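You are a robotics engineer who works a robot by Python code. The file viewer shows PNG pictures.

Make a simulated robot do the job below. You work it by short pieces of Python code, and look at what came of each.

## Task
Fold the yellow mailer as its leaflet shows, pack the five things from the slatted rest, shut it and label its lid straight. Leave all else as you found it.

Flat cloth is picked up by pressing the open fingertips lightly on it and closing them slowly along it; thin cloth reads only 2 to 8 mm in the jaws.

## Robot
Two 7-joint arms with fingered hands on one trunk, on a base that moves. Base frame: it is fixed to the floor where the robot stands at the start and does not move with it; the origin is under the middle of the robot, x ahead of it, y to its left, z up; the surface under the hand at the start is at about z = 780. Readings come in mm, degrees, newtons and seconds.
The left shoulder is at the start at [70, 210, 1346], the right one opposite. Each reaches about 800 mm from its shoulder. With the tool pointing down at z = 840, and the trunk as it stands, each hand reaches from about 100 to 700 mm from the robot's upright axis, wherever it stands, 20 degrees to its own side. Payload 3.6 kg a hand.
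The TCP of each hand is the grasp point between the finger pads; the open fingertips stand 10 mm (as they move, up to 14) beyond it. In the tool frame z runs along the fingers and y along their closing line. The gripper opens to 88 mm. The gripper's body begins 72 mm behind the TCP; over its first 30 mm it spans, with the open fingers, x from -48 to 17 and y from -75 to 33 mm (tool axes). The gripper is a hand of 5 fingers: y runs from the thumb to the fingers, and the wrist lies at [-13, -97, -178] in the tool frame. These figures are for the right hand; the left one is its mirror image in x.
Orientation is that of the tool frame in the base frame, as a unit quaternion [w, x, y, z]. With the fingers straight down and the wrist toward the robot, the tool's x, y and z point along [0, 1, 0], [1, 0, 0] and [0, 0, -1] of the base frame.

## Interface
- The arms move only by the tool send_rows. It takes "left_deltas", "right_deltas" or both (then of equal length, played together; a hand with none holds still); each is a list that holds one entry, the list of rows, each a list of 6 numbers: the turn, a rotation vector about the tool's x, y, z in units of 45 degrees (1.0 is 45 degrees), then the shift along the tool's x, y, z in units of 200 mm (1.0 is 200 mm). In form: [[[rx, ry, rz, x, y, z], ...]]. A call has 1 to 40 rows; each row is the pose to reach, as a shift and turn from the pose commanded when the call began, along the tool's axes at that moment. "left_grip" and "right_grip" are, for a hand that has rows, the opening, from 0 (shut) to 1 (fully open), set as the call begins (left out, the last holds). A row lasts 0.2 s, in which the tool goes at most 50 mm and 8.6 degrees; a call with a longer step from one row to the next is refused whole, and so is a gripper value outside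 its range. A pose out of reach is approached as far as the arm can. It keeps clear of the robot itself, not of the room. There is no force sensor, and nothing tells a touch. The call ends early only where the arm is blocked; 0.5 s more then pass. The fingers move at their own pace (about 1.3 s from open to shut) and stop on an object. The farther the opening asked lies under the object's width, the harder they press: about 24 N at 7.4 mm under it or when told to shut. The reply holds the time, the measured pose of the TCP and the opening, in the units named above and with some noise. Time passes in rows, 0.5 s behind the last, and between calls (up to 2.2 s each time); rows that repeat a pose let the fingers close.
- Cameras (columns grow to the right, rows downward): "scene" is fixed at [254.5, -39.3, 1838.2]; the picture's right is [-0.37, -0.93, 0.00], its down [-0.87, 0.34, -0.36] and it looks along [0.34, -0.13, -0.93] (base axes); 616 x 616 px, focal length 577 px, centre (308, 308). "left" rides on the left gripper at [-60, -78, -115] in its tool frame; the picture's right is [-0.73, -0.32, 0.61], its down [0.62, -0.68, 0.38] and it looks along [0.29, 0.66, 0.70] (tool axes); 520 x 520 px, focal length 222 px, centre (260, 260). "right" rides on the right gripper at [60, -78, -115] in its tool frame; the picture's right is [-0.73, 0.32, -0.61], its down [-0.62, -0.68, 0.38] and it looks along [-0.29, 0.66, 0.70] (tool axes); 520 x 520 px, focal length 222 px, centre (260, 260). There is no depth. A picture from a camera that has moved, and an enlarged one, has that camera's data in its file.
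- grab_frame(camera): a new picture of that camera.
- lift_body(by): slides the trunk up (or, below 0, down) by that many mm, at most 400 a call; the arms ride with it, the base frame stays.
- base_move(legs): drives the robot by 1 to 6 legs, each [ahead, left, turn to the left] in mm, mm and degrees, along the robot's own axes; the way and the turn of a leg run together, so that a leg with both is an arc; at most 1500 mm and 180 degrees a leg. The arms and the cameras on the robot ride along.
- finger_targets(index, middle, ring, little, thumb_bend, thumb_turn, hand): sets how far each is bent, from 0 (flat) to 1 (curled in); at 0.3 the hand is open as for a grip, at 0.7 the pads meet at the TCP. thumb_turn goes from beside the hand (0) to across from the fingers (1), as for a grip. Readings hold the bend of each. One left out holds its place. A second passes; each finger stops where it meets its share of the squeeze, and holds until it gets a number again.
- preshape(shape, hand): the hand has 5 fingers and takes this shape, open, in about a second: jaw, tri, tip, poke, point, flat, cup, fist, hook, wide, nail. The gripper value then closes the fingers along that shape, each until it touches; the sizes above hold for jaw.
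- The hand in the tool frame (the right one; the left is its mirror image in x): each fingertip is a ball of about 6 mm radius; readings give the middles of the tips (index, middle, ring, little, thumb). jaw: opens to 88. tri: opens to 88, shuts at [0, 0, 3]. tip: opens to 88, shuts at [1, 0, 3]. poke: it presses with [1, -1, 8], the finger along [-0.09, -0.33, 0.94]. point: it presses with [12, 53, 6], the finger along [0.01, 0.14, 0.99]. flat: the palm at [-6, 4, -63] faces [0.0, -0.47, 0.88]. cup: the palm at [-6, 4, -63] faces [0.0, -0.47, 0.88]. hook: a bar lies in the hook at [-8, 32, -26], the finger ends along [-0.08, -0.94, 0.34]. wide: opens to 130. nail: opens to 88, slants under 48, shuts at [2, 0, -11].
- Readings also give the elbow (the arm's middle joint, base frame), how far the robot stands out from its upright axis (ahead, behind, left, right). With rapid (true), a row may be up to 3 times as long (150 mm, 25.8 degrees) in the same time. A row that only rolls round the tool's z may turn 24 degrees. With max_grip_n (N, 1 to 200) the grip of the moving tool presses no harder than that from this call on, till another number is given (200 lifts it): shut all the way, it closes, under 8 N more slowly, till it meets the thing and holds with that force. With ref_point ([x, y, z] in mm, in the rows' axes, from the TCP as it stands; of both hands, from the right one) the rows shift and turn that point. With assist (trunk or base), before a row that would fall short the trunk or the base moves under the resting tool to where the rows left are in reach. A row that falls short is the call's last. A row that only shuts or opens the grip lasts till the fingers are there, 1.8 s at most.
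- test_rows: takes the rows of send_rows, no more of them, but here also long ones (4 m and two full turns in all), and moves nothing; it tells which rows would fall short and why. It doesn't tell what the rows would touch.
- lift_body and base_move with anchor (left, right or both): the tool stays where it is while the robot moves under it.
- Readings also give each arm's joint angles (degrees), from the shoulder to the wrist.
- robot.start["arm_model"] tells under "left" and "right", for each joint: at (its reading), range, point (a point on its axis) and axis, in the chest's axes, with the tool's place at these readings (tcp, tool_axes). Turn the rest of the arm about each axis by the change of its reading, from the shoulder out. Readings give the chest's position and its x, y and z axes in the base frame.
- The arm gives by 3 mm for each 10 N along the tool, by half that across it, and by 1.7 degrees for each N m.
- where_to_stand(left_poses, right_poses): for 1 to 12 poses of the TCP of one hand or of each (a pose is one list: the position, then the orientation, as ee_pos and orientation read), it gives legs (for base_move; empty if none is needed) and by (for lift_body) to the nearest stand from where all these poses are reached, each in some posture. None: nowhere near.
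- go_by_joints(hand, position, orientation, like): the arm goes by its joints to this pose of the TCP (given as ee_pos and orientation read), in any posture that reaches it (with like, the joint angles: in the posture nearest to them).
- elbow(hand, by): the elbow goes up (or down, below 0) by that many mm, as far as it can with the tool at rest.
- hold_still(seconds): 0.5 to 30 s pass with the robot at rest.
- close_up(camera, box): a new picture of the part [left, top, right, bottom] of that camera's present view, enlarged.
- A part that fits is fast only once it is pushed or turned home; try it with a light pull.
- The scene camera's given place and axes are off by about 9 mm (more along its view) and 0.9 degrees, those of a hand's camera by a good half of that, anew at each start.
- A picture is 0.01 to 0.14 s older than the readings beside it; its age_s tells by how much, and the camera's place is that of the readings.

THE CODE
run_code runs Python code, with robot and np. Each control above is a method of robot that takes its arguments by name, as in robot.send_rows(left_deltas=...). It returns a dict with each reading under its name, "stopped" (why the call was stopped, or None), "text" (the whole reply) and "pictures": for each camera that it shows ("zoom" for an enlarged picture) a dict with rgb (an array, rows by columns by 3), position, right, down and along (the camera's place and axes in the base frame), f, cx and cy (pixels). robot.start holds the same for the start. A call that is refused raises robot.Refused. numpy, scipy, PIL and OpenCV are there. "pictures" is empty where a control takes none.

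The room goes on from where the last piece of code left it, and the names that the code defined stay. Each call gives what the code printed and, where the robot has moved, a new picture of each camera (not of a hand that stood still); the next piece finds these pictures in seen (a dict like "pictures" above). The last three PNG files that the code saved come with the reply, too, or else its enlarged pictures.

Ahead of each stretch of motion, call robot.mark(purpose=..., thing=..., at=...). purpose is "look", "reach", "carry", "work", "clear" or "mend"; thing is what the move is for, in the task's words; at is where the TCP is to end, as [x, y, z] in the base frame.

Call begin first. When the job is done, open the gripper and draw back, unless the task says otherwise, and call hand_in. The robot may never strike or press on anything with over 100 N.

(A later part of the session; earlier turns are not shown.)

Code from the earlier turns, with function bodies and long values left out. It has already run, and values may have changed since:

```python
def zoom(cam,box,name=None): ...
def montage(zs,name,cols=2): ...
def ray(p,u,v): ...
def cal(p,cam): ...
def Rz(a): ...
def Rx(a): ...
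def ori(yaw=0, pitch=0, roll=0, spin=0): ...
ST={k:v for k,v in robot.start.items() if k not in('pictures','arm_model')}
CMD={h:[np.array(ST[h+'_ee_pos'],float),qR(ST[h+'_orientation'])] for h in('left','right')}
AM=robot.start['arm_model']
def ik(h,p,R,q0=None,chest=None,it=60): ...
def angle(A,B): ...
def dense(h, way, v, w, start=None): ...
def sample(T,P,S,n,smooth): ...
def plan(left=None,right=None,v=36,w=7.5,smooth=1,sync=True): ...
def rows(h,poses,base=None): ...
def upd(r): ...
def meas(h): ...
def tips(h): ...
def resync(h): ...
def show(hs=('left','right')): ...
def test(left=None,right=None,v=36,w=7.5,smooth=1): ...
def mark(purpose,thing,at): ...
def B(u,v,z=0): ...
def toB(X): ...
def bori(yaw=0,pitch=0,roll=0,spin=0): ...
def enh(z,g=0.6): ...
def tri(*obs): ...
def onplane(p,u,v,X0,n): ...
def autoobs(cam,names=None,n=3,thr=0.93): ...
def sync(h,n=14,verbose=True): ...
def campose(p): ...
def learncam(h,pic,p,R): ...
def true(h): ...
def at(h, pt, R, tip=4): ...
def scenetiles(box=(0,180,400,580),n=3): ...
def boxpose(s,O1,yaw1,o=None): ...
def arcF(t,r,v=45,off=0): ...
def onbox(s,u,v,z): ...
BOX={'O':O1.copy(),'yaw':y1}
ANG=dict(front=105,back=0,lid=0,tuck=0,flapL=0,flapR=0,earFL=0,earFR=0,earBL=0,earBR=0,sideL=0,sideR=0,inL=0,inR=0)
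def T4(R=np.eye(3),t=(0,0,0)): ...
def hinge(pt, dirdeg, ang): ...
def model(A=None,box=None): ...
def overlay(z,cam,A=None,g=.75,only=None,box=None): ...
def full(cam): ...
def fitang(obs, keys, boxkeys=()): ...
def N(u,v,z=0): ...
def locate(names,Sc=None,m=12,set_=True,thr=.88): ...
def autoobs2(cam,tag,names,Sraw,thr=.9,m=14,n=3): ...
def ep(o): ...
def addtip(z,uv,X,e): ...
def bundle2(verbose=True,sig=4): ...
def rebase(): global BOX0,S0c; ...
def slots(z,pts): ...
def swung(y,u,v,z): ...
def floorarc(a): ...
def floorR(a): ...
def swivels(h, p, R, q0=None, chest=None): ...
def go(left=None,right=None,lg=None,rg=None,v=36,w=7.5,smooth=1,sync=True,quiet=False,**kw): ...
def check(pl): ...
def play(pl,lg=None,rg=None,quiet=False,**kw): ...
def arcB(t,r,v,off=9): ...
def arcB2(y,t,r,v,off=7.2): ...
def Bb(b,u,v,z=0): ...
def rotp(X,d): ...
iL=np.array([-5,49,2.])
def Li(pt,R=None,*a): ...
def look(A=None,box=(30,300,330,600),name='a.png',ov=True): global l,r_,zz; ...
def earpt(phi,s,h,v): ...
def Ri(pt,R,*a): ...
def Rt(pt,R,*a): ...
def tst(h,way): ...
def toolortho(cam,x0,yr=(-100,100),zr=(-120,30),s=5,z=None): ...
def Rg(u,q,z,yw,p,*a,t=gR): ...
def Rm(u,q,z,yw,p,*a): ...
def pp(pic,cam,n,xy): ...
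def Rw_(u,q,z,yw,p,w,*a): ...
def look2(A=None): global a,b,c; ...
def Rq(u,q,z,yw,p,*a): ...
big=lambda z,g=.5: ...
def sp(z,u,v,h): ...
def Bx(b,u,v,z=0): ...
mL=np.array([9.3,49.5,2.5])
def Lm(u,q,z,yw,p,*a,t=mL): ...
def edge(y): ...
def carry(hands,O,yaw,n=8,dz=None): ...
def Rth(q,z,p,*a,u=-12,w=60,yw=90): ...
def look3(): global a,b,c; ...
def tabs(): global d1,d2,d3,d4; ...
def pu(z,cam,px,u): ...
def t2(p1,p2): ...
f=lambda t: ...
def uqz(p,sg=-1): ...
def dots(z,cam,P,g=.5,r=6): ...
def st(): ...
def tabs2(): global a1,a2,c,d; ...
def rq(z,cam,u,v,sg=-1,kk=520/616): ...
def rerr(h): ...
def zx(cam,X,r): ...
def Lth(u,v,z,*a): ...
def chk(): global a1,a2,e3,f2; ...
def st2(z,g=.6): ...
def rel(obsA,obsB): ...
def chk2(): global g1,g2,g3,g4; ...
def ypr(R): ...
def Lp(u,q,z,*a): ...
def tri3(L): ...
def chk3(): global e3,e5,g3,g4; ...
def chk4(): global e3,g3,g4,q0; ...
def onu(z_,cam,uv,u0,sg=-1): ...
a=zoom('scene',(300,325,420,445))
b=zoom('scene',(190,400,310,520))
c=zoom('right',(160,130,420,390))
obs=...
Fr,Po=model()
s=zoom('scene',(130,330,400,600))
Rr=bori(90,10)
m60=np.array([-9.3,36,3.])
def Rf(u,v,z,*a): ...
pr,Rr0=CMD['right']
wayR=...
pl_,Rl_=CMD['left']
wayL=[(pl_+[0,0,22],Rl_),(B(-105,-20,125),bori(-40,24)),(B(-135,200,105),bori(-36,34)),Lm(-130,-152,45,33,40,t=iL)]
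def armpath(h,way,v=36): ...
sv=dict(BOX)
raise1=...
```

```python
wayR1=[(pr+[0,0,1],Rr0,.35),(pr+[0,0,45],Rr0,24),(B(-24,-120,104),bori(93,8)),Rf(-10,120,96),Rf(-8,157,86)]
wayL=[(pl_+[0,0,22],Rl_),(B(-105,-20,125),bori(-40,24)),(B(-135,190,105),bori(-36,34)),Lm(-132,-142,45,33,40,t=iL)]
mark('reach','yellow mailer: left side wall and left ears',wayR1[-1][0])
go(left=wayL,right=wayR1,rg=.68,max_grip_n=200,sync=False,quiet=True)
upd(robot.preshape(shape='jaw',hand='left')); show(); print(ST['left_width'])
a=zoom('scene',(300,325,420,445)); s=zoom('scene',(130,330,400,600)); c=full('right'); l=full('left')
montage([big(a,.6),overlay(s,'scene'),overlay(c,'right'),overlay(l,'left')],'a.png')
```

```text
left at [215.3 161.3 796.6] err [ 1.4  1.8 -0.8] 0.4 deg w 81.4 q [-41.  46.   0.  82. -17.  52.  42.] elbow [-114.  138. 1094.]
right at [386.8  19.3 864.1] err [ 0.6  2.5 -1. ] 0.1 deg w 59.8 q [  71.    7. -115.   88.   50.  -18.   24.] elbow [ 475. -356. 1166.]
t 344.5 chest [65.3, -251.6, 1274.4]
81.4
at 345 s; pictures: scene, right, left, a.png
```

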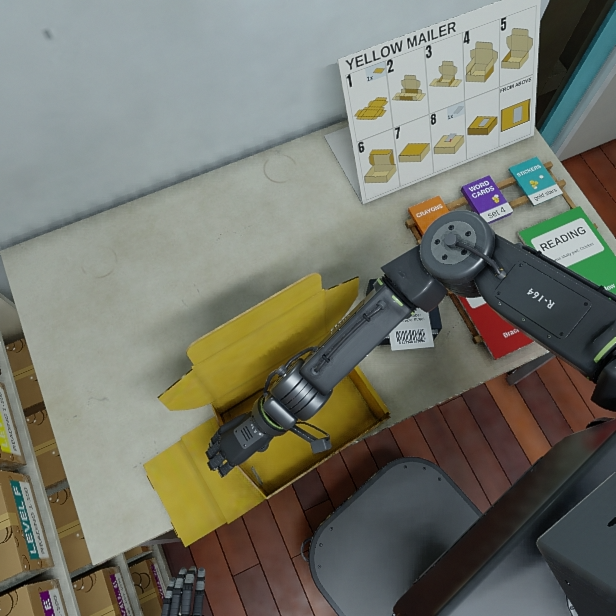

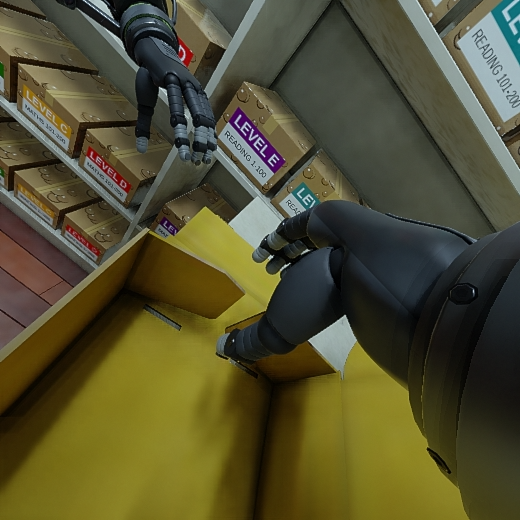

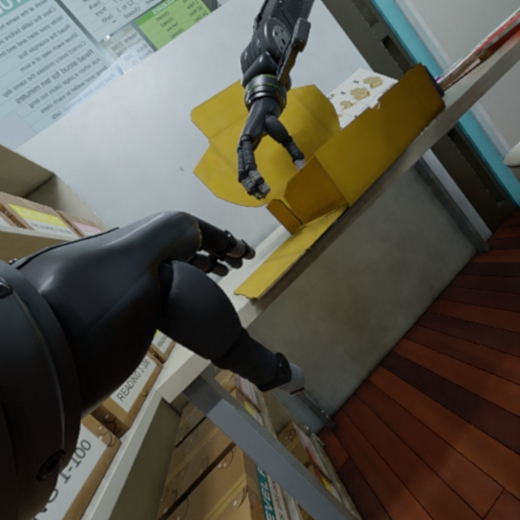

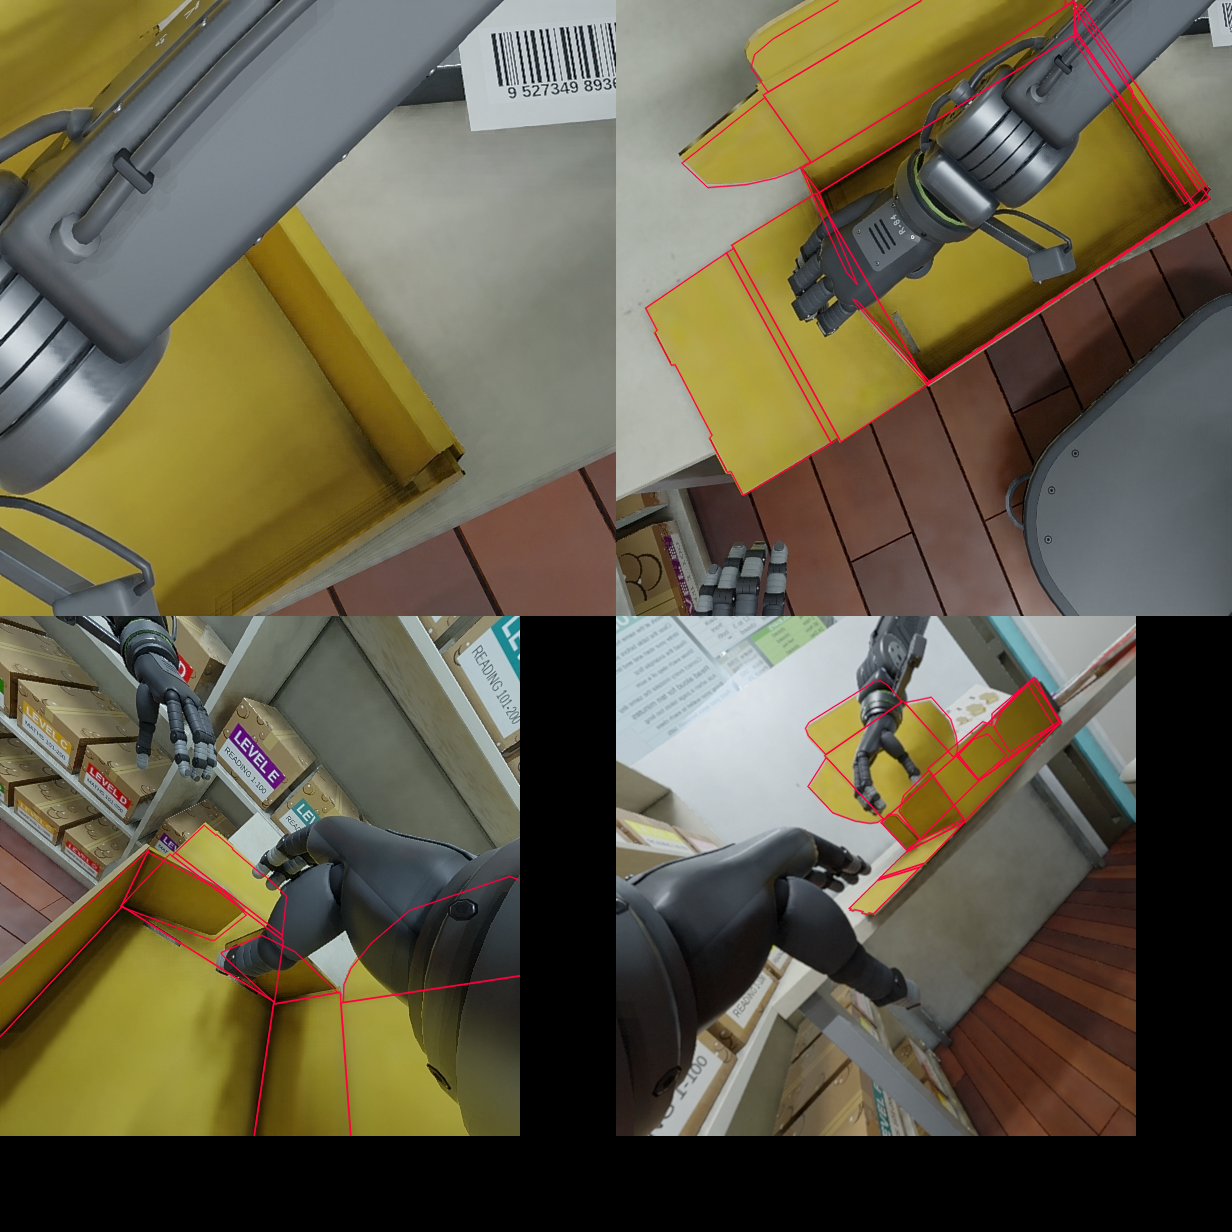

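```python
way=[Rf(-8,158,44,22),Rf(-8,150,33,14),Rf(-8,108,24,14),Rf(-8,108,11,5),Rf(-8,108,10.5,.3),Rf(-33,98,10.5,8)]
mark('work','yellow mailer: left ears in, pin the floor',way[-1][0])
go(right=way,quiet=True); print(toB(meas('right')[0]).round(1),toB(CMD['right'][0]).round(1)); print(np.array([toB(t) for t in tips('right')]).round(0))
BOX['O']=B(-25,-10,0)
s=zoom('scene',(130,330,400,600)); c=full('right'); l=full('left')
montage([big(s,.6),overlay(s,'scene'),overlay(c,'right'),overlay(l,'left')],'a.png')
```

```text
[-42.6  62.9  16.2] [-42.3  62.    7.2]
[[-49.  98.  18.]
 [-32.  98.  19.]
 [-20.  99.  22.]
 [-11.  97.  33.]
 [-44.  29.   8.]]
at 349 s; pictures: scene, right, a.png
```

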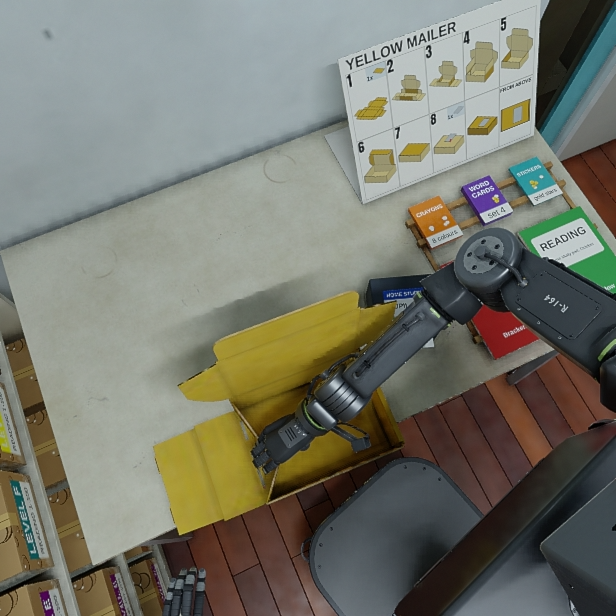

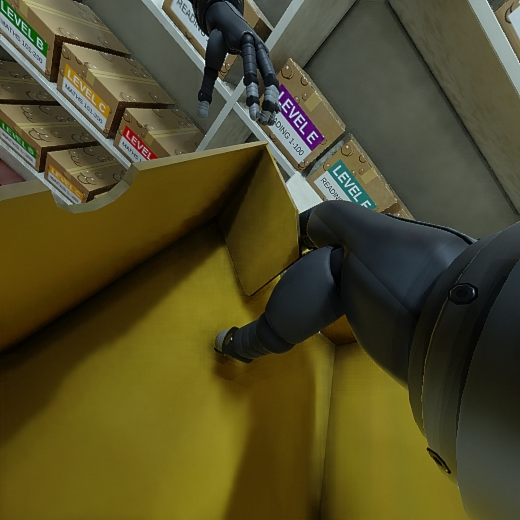

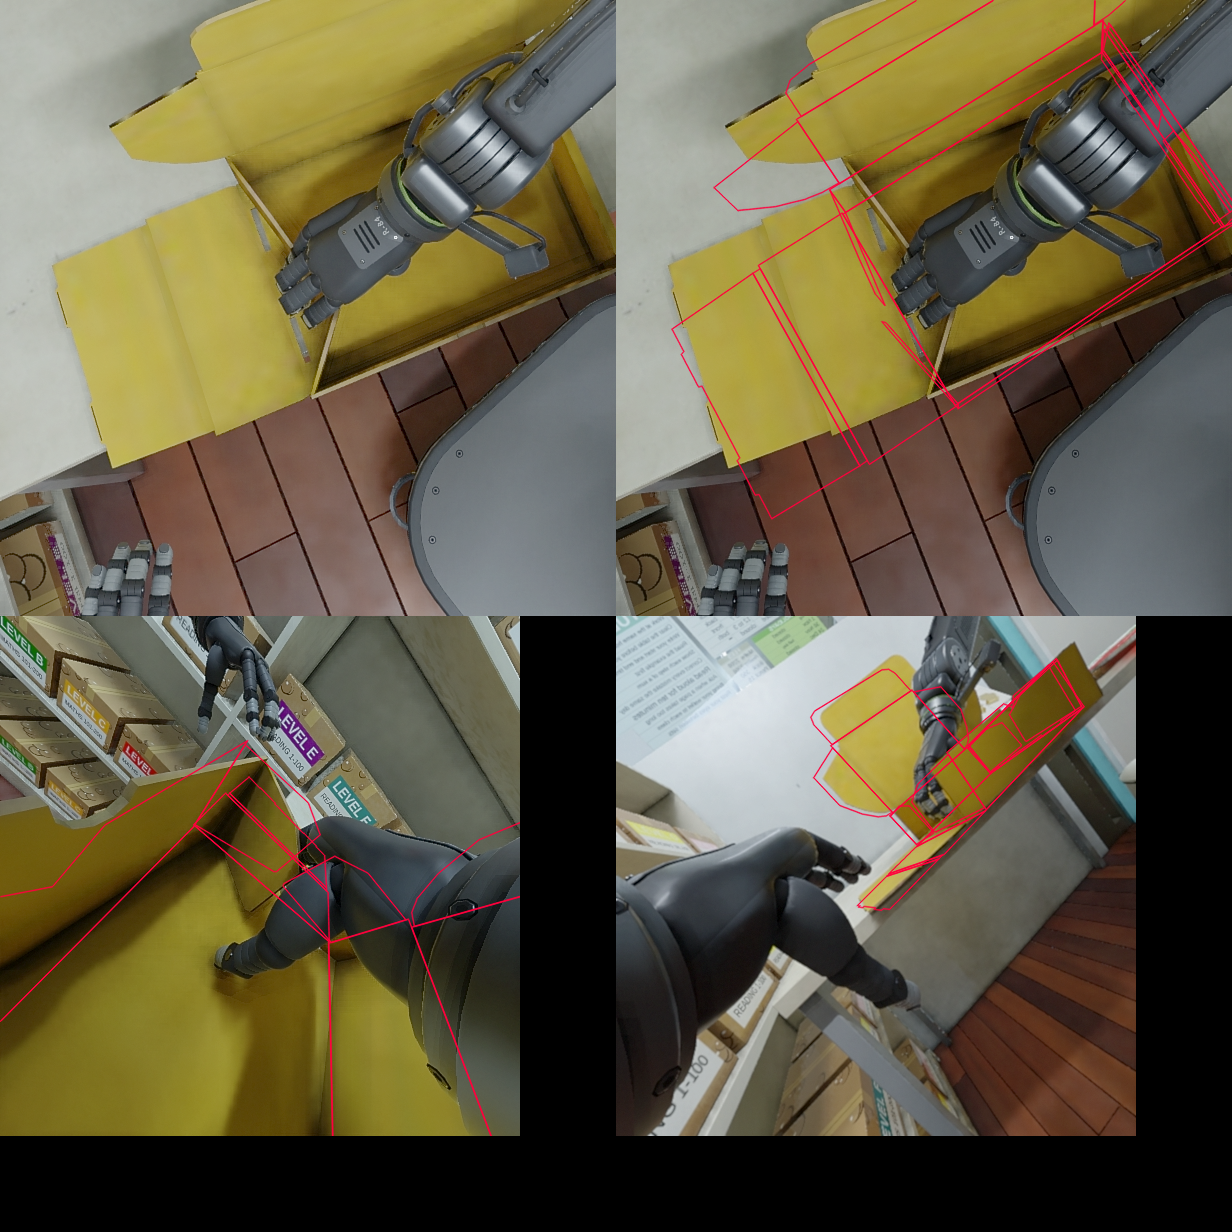

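```python
obs=[(s,'scene',(53,266),'inL',(72.5,-79.5)),(s,'scene',(113,467),'inL',(72.5,79.5)),(s,'scene',(217,435),'sideL',(75.5,86)),(s,'scene',(147,219),'sideL',(75.5,-86)),
(s,'scene',(314,397),'front',(75.5,-122)),(s,'scene',(226,157),'back',(75,122)),(s,'scene',(335,312),'earFL',(66,64)),(s,'scene',(292,250),'earBL',(66,-64))]
fitang(obs,['front','back','earFL','earBL'],['x','y','yaw'])
def edges():
    us=np.arange(-140,80); print({v_:int(us[np.argmax([B(u_,v_,0)[0]>edge(B(u_,v_,0)[1]) for u_ in us])]) for v_ in(-124,0,124,260,290)})
edges(); print(np.array([toB(t) for t in tips('right')]).round(0)); print(np.array([toB(t) for t in tips('left')]).round(0)); print(ypr(CMD['right'][1]),ypr(CMD['left'][1]))
a=zoom('scene',(345,380,425,460))
montage([overlay(s,'scene'),overlay(c,'right'),overlay(l,'left'),big(a)],'a.png')
```

```text
{'front': 83.5, 'back': 90.9, 'earFL': 125.3, 'earBL': 106.9} {'O': array([ 393.5, -115.4,  782.4]), 'yaw': np.float64(-1.0918128955791264), 'tilt': 0, 'roll': 0} res [1.5 0.6 0.2 1.1 3.5 8.6 3.6 9. ]
{-124: -39, 0: -46, 124: -53, 260: -62, 290: -64}
[[-36. 104.  18.]
 [-20. 107.  19.]
 [ -8. 110.  22.]
 [  1. 110.  33.]
 [-18.  37.   8.]]
[[-150.  255.   45.]
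 [-144.  267.   46.]
 [-141.  281.   48.]
 [-147.  297.   60.]
 [-220.  286.  -16.]]
[101.2  10.   -0. ] [-21.8  40.    0. ]
at 351 s; pictures: a.png
```

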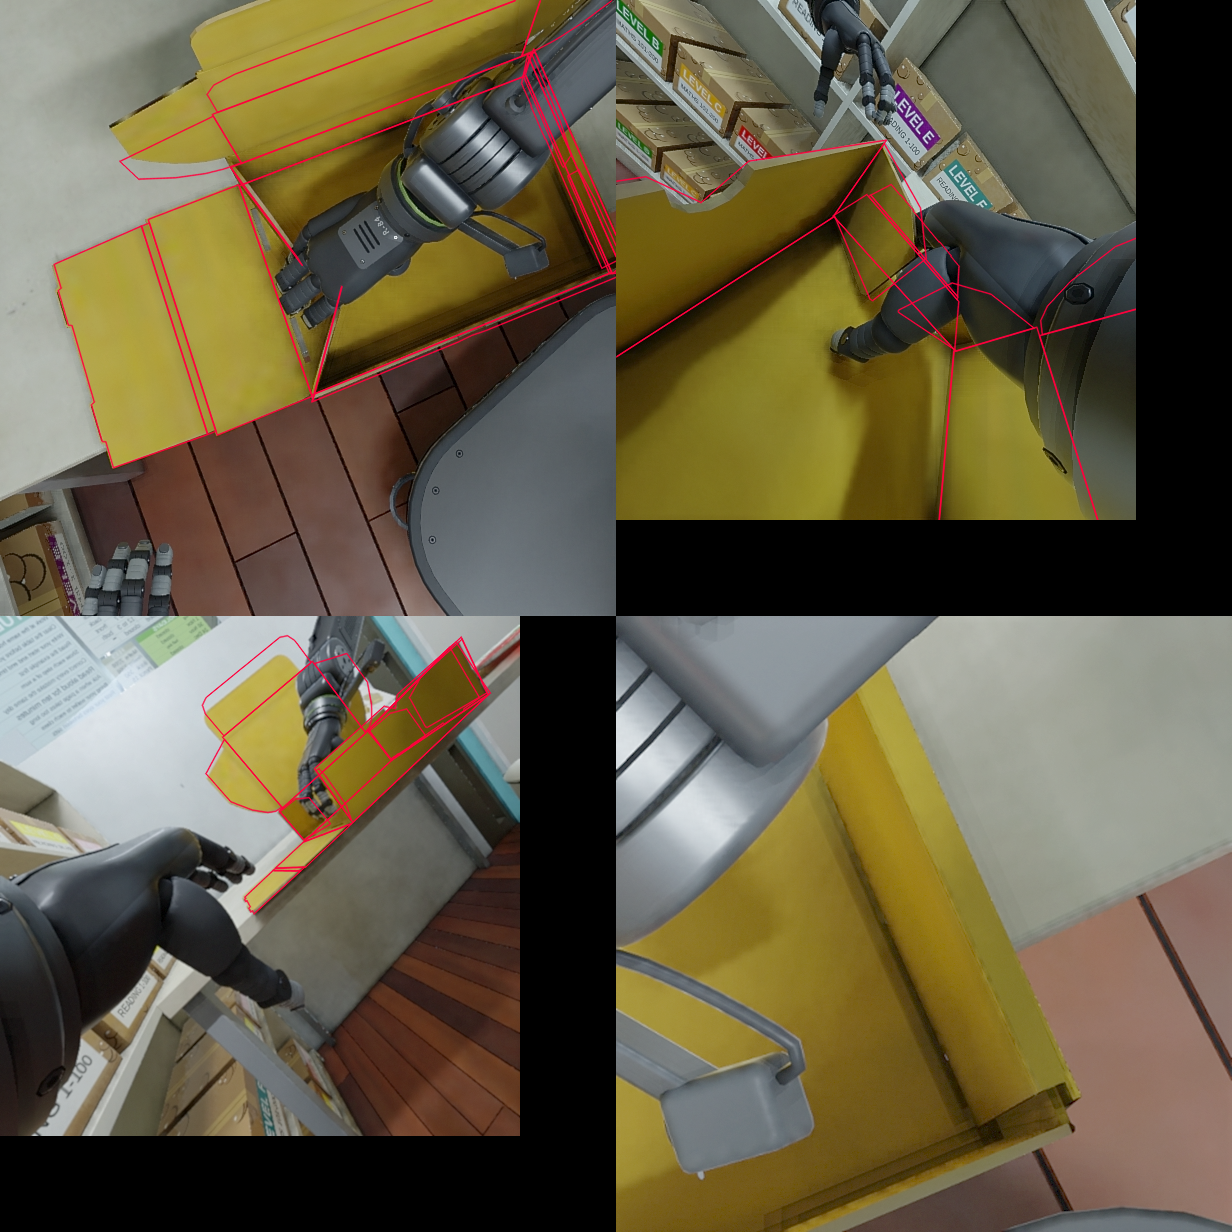

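```python
ANG['back']=86; ANG['front']=85
piv=tips('right')[4].copy(); piv[2]=782.4
def turned(a_): return {'O':piv+Rz(a_)@(BOX['O']-piv),'yaw':BOX['yaw']+a_}
def Lt(bx,u,v,z,yw,p,*a):
    R=ori(yw+bx['yaw'],p); return (Bx(bx,u,v,z)-R@iL,R,*a)
wayL=[Lt(BOX,-50,246,36,-22,31),Lt(BOX,-12,244,18,-22,28,20),Lt(BOX,-12,244,.5,-22,28,6),Lt(BOX,-12,244,0,-22,28,.4)]
wayL+=[Lt(turned(a_),-12,244,0,-22-a_*.3,28,9) for a_ in(3,6,9,12.5)]
wayL+=[Lt(turned(12.5),-14,244,20,-26,30,10),Lt(turned(12.5),-103,272,32,-35,40)]
pr,Rr0=CMD['right']
mark('work','yellow mailer: turn it so that the left panel overhangs',wayL[7][0])
go(left=wayL,right=[(pr+[0,0,5],Rr0,2)],lg=1,sync=False,quiet=True); show()
BOX.update(turned(12.5)); edges()
s=zoom('scene',(130,330,400,600)); c=full('right'); l=full('left')
montage([big(s,.6),overlay(s,'scene'),overlay(c,'right'),overlay(l,'left')],'a.png')
```

```text
left at [211.3 155.7 783.4] err [-1.4  0.1 -1. ] 0.3 deg w 80.9 q [-38.  43.  -0.  79. -20.  55.  42.] elbow [-110.  132. 1083.]
right at [370.3 -47.2 797.6] err [-1.7 -1.5  3. ] 0.6 deg w 58.8 q [  58.   17. -112.   90.   39.  -17.   20.] elbow [ 456. -416. 1104.]
t 356.8 chest [63.8, -252.4, 1273.5]
{-124: -75, 0: -55, 124: -35, 260: -13, 290: -9}
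at 357 s; pictures: scene, left, a.png
```

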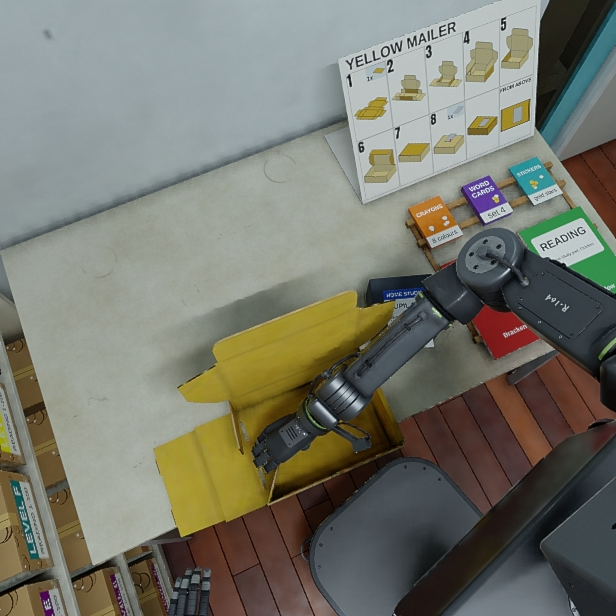

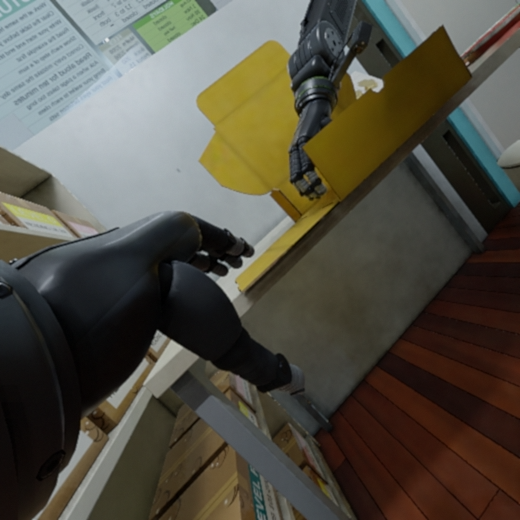

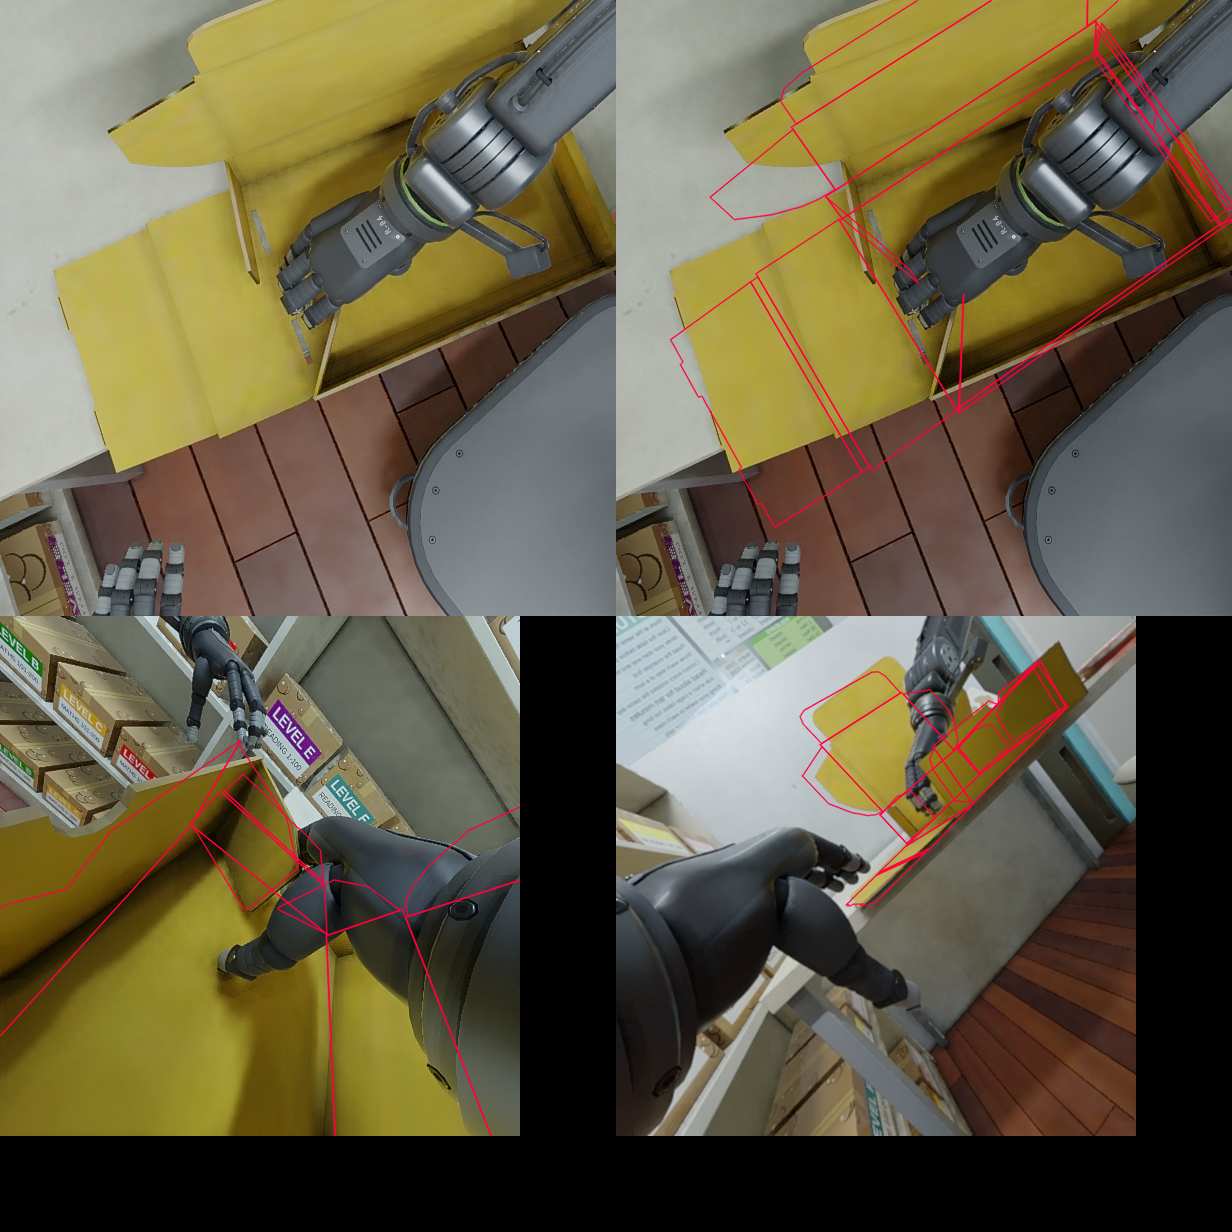

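```python
BOX.update(turned(-12.5))
obs=[(s,'scene',(55,271),'inL',(72.5,-79.5)),(s,'scene',(116,472),'inL',(72.5,79.5)),(s,'scene',(220,439),'sideL',(75.5,86)),(s,'scene',(147,224),'sideL',(75.5,-86)),(s,'scene',(316,400),'front',(75.5,-122)),(s,'scene',(108,131),'flapL',(66.5,-136))]
fitang(obs,['front','back'],['x','y','yaw']); edges(); ANG['earBL']=82
h1=zx('left',B(8,132,15),22); h2=zx('scene',B(30,128,30),28); h3=zx('left',B(-70,240,0),55); h4=zx('scene',B(-70,240,0),45)
montage([st2(h1),st2(h2),st2(h3),st2(h4)],'a.png'); print(np.array([toB(t) for t in tips('right')]).round(0)); print(toB(cal(h1,'left')['position']))
```

```text
{'front': 84.8, 'back': 84.1} {'O': array([ 394. , -115.6,  782.4]), 'yaw': np.float64(-0.08081856383502561), 'tilt': 0, 'roll': 0} res [0.8 1.1 0.7 0.6 1.3 0.2]
{-124: -42, 0: -47, 124: -52, 260: -58, 290: -59}
[[-35. 103.  18.]
 [-20. 105.  18.]
 [ -8. 107.  21.]
 [  4. 108.  33.]
 [-17.  34.   7.]]
[-329.1  266.7   39.3]
at 360 s; pictures: a.png
```

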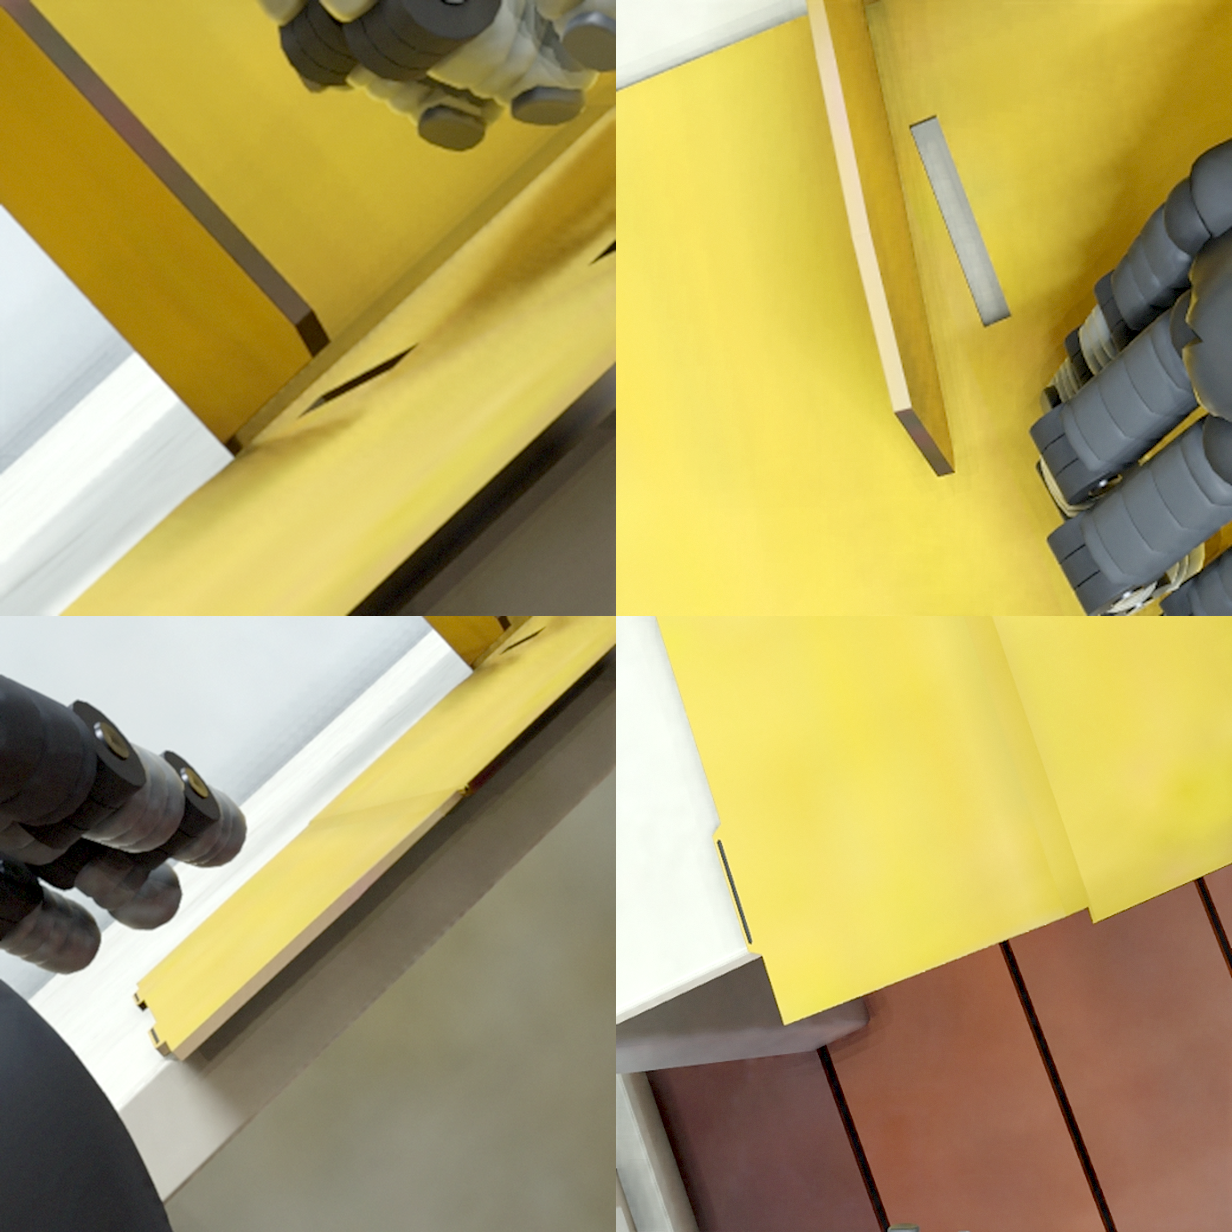

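```python
X,res=tri3([(h1,'left',312,356),(h2,'scene',322,476)]); e=uqz(X,1); print(e.round(1),res,'contact angle',np.degrees(np.arctan2(e[2]+1.2,-e[1]-1.2)-np.arcsin(1.2/np.hypot(e[2]+1.2,e[1]+1.2))))
for uv in((0,405),(135,338)):
    o,d_=ray(cal(h4,'scene'),*uv); print('table edge',toB(o+d_*(779.7-o[2])/d_[2]).round(1))
def Li_(u,q,z,yw,p,*a): return Lm(u,q,z,yw,p,*a,t=iL)
raise1=[Li_(-112,-105,-8,4,45),Li_(-92,-98,-19,-2,46,14),Li_(-70,-98,-15,-3,46,10),Li_(-68,-98,8,-2,46,10),Li_(-58,-102,24,10,44,14),Li_(-54,-102,50,26,40,20),Li_(-48,-92,84,44,36,22),Li_(-32,-72,112,60,33,22),Li_(-12,-42,128,76,31,22),Li_(-4,-20,132,84,30,16)]
tst('left',raise1)
for o in armpath('left',raise1)[::3]: print(o[0].round(),round(o[1],1),round(o[2],1),'elbow',o[3].round(),'wrist',o[4].round())
tpL=np.array(ST['left_fingertips'])
for p,R,*_ in raise1: print(np.array([uqz(p+R@t,1) for t in list(tpL)+[np.array([0,-22,-50.]),np.array([-5,25,-55.])]]).round(0).tolist())
```

```text
[  7.5 -11.3  10.8] [0.2, 0.2] contact angle 45.5070029632363
table edge [-62.2 318.2  -2.7]
table edge [-60.1 282.5  -2.7]
23 1 ['every row is in reach']
[-38.  40.  -0.  79. -19.  52.  41.] 0.0 0.0 elbow [-113.  119. 1070.] wrist [ 45. 226. 848.]
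[-33.  21.   2.  75. -17.  46.  30.] 0.0 0.0 elbow [ -97.   35. 1018.] wrist [ 60. 136. 793.]
[-30.  17.   3.  75. -16.  42.  27.] 0.0 0.0 elbow [ -80.   15. 1004.] wrist [ 89. 114. 787.]
[-32.  20.   2.  83. -17.  37.  30.] 0.0 0.0 elbow [ -93.   29. 1014.] wrist [ 97. 124. 813.]
[-28.  41.  -8.  85. -20.  40.  45.] 0.0 0.0 elbow [ -77.  133. 1053.] wrist [131. 206. 861.]
[-15.  57. -20.  86. -27.  49.  58.] 0.0 0.0 elbow [ -34.  202. 1098.] wrist [189. 264. 919.]
[  8.  59. -34.  83. -42.  63.  71.] 0.0 0.0 elbow [  29.  226. 1107.] wrist [281. 279. 970.]
[ 34.  54. -58.  77. -45.  74.  72.] 0.0 0.0 elbow [ 109.  229. 1116.] wrist [374. 252. 995.]
[[-111.0, -105.0, -7.0], [-109.0, -119.0, -8.0], [-111.0, -133.0, -6.0], [-123.0, -147.0, 5.0], [-182.0, -114.0, -77.0], [-198.0, -116.0, -21.0], [-169.0, -109.0, 15.0]]
[[-91.0, -98.0, -17.0], [-91.0, -112.0, -19.0], [-94.0, -126.0, -17.0], [-108.0, -138.0, -7.0], [-161.0, -100.0, -89.0], [-179.0, -100.0, -34.0], [-150.0, -96.0, 3.0]]
[[-69.0, -98.0, -13.0], [-69.0, -112.0, -15.0], [-73.0, -126.0, -13.0], [-86.0, -138.0, -3.0], [-139.0, -99.0, -85.0], [-157.0, -98.0, -30.0], [-128.0, -95.0, 7.0]]
[[-67.0, -98.0, 10.0], [-67.0, -112.0, 8.0], [-70.0, -126.0, 10.0], [-84.0, -138.0, 20.0], [-137.0, -100.0, -62.0], [-155.0, -100.0, -7.0], [-126.0, -96.0, 30.0]]
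[[-57.0, -102.0, 25.0], [-54.0, -116.0, 24.0], [-54.0, -130.0, 26.0], [-64.0, -145.0, 37.0], [-128.0, -119.0, -44.0], [-143.0, -122.0, 12.0], [-114.0, -112.0, 48.0]]
[[-53.0, -102.0, 51.0], [-46.0, -114.0, 50.0], [-42.0, -128.0, 52.0], [-48.0, -144.0, 64.0], [-121.0, -139.0, -13.0], [-131.0, -145.0, 44.0], [-103.0, -126.0, 78.0]]
[[-47.0, -91.0, 85.0], [-37.0, -101.0, 84.0], [-29.0, -113.0, 86.0], [-28.0, -130.0, 99.0], [-103.0, -151.0, 27.0], [-108.0, -157.0, 84.0], [-86.0, -129.0, 116.0]]
[[-31.0, -71.0, 113.0], [-19.0, -78.0, 111.0], [-8.0, -87.0, 114.0], [-2.0, -102.0, 127.0], [-70.0, -146.0, 59.0], [-72.0, -151.0, 117.0], [-58.0, -116.0, 147.0]]
[[-12.0, -41.0, 129.0], [2.0, -44.0, 127.0], [16.0, -49.0, 130.0], [25.0, -62.0, 144.0], [-28.0, -126.0, 78.0], [-28.0, -128.0, 136.0], [-24.0, -90.0, 164.0]]
[[-4.0, -19.0, 133.0], [10.0, -20.0, 131.0], [24.0, -23.0, 134.0], [36.0, -34.0, 148.0], [-9.0, -106.0, 84.0], [-8.0, -108.0, 142.0], [-9.0, -69.0, 169.0]]
at 362 s; pictures: scene
```

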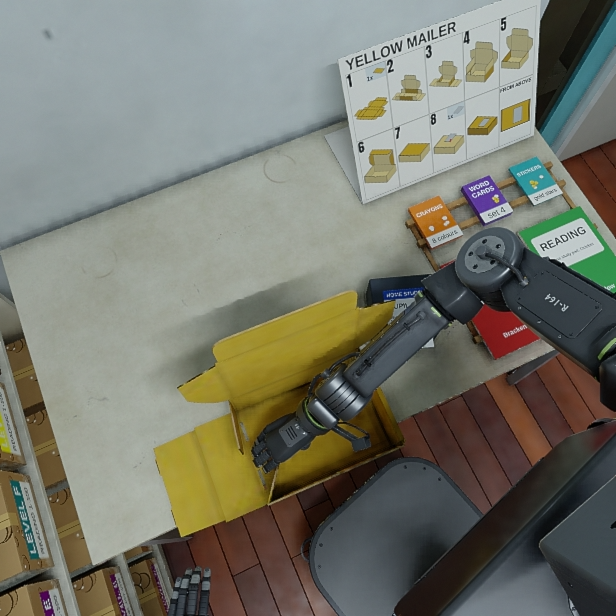

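```python
mark('work','yellow mailer: left side wall up',raise1[-1][0])
pr,Rr0=CMD['right']
go(left=raise1[:5],right=[(pr-[0,0,5],Rr0,2)],sync=False,quiet=True); show()
s=zoom('scene',(130,330,400,600)); c=full('right'); l=full('left')
montage([big(s,.6),overlay(s,'scene'),big(c),big(l)],'a.png')
```

```text
left at [302.  122.8 774.4] err [0.9 0.5 0.6] 0.2 deg w 80.9 q [-30.  31.  -3.  83. -18.  39.  37.] elbow [ -84.   86. 1032.]
right at [372.4 -45.5 798.1] err [0.4 0.2 8.5] 1.1 deg w 47.3 q [  59.   16. -113.   90.   40.  -17.   20.] elbow [ 455. -414. 1110.]
t 365.0 chest [64.5, -254.1, 1274.6]
at 365 s; pictures: scene, right, left, a.png
```

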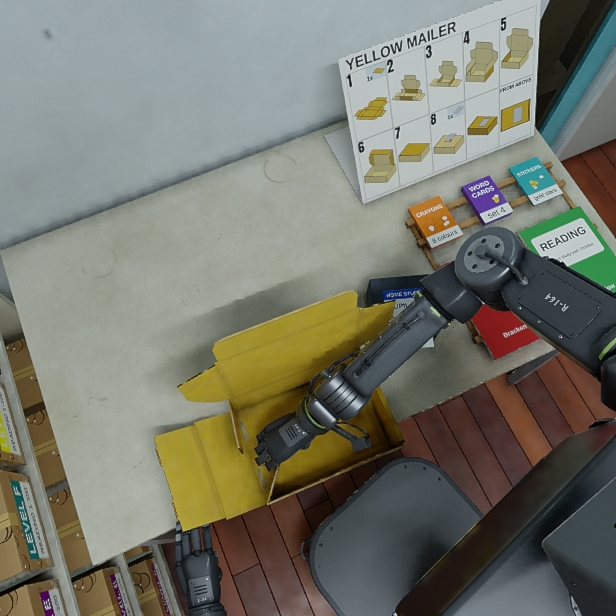

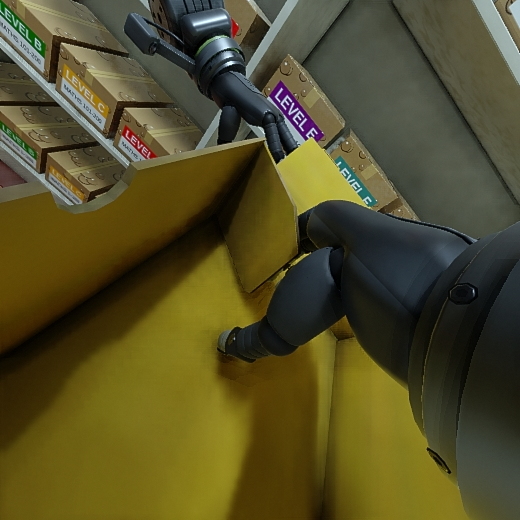

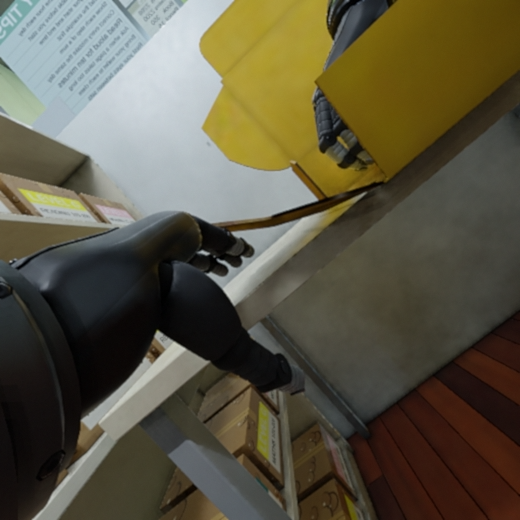

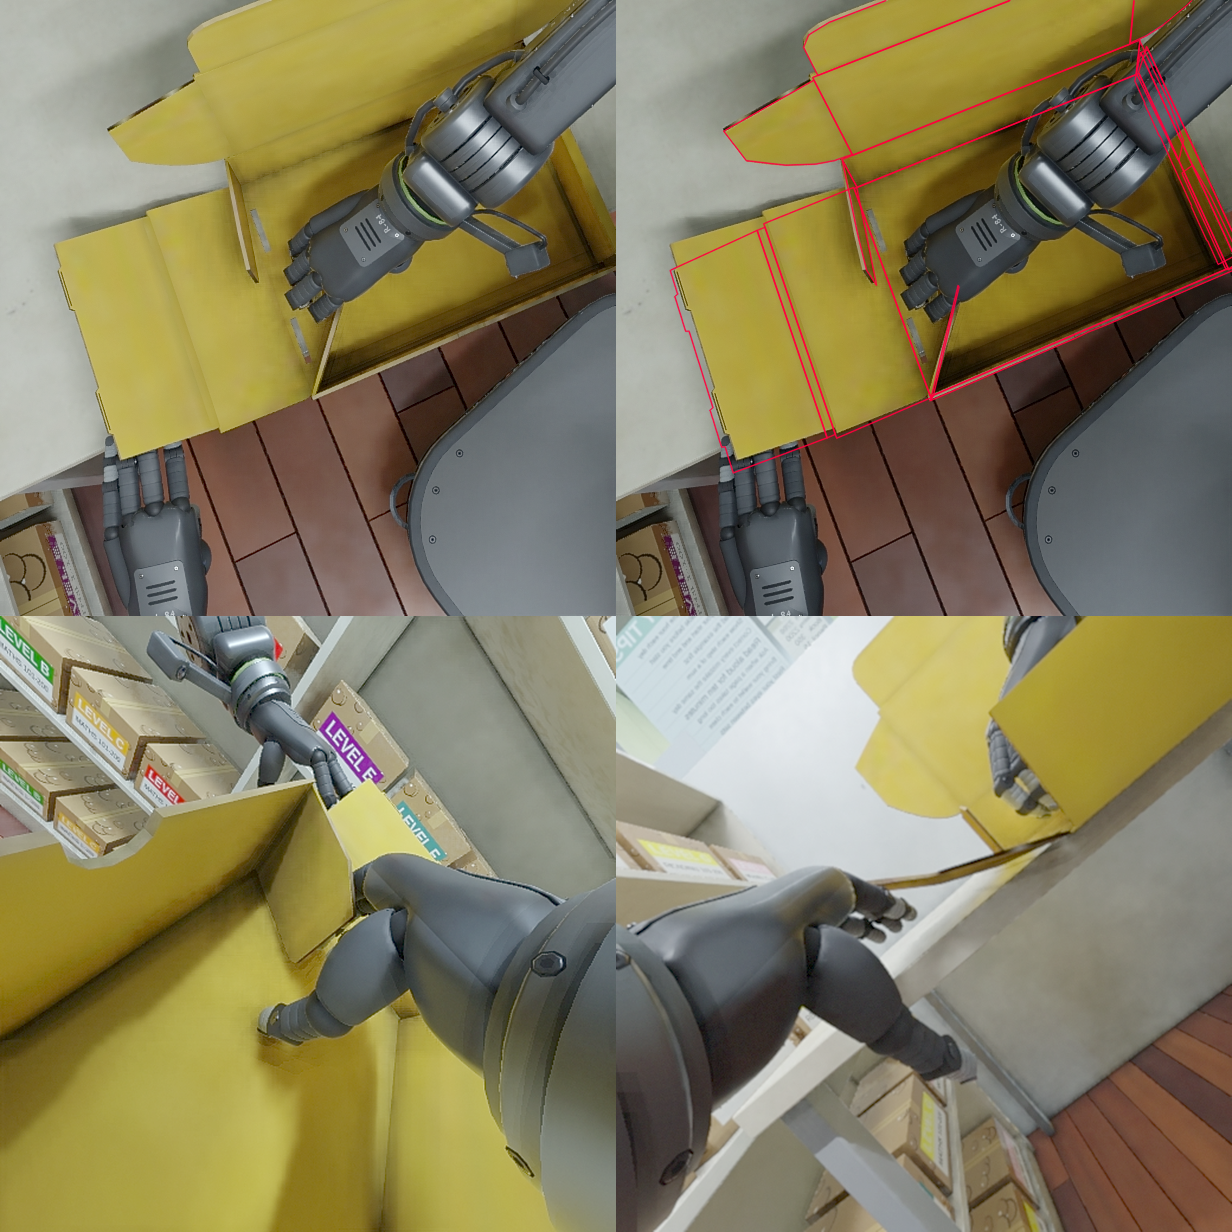

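```python
go(left=raise1[5:],quiet=True); show()
s=zoom('scene',(150,330,400,580)); c=full('right'); l=full('left')
montage([big(s,.6),overlay(s,'scene'),big(c),big(l)],'a.png')
print(np.array([uqz(t,1) for t in tips('left')]).round(0)); print(np.array([toB(t) for t in tips('right')]).round(0))
```

```text
left at [391.6  73.7 892.3] err [0.9 1.1 0.7] 0.2 deg w 78.9 q [ 31.  51. -52.  76. -50.  78.  74.] elbow [ 113.  220. 1103.]
right at [372.5 -45.  798.1] err [0.5 0.7 8.5] 1.4 deg w 47.6 q [  59.   16. -113.   90.   40.  -17.   20.] elbow [ 455. -414. 1110.]
t 370.4 chest [66.1, -253.3, 1275.0]
[[  -3.  -19.  134.]
 [  11.  -21.  132.]
 [  25.  -25.  135.]
 [  36.  -36.  149.]
 [  -8. -107.   84.]]
[[-32.  97.  16.]
 [-17. 101.  17.]
 [ -3.  96.  19.]
 [ 10.  99.  30.]
 [-15.  38.   9.]]
at 371 s; pictures: scene, left, a.png
```

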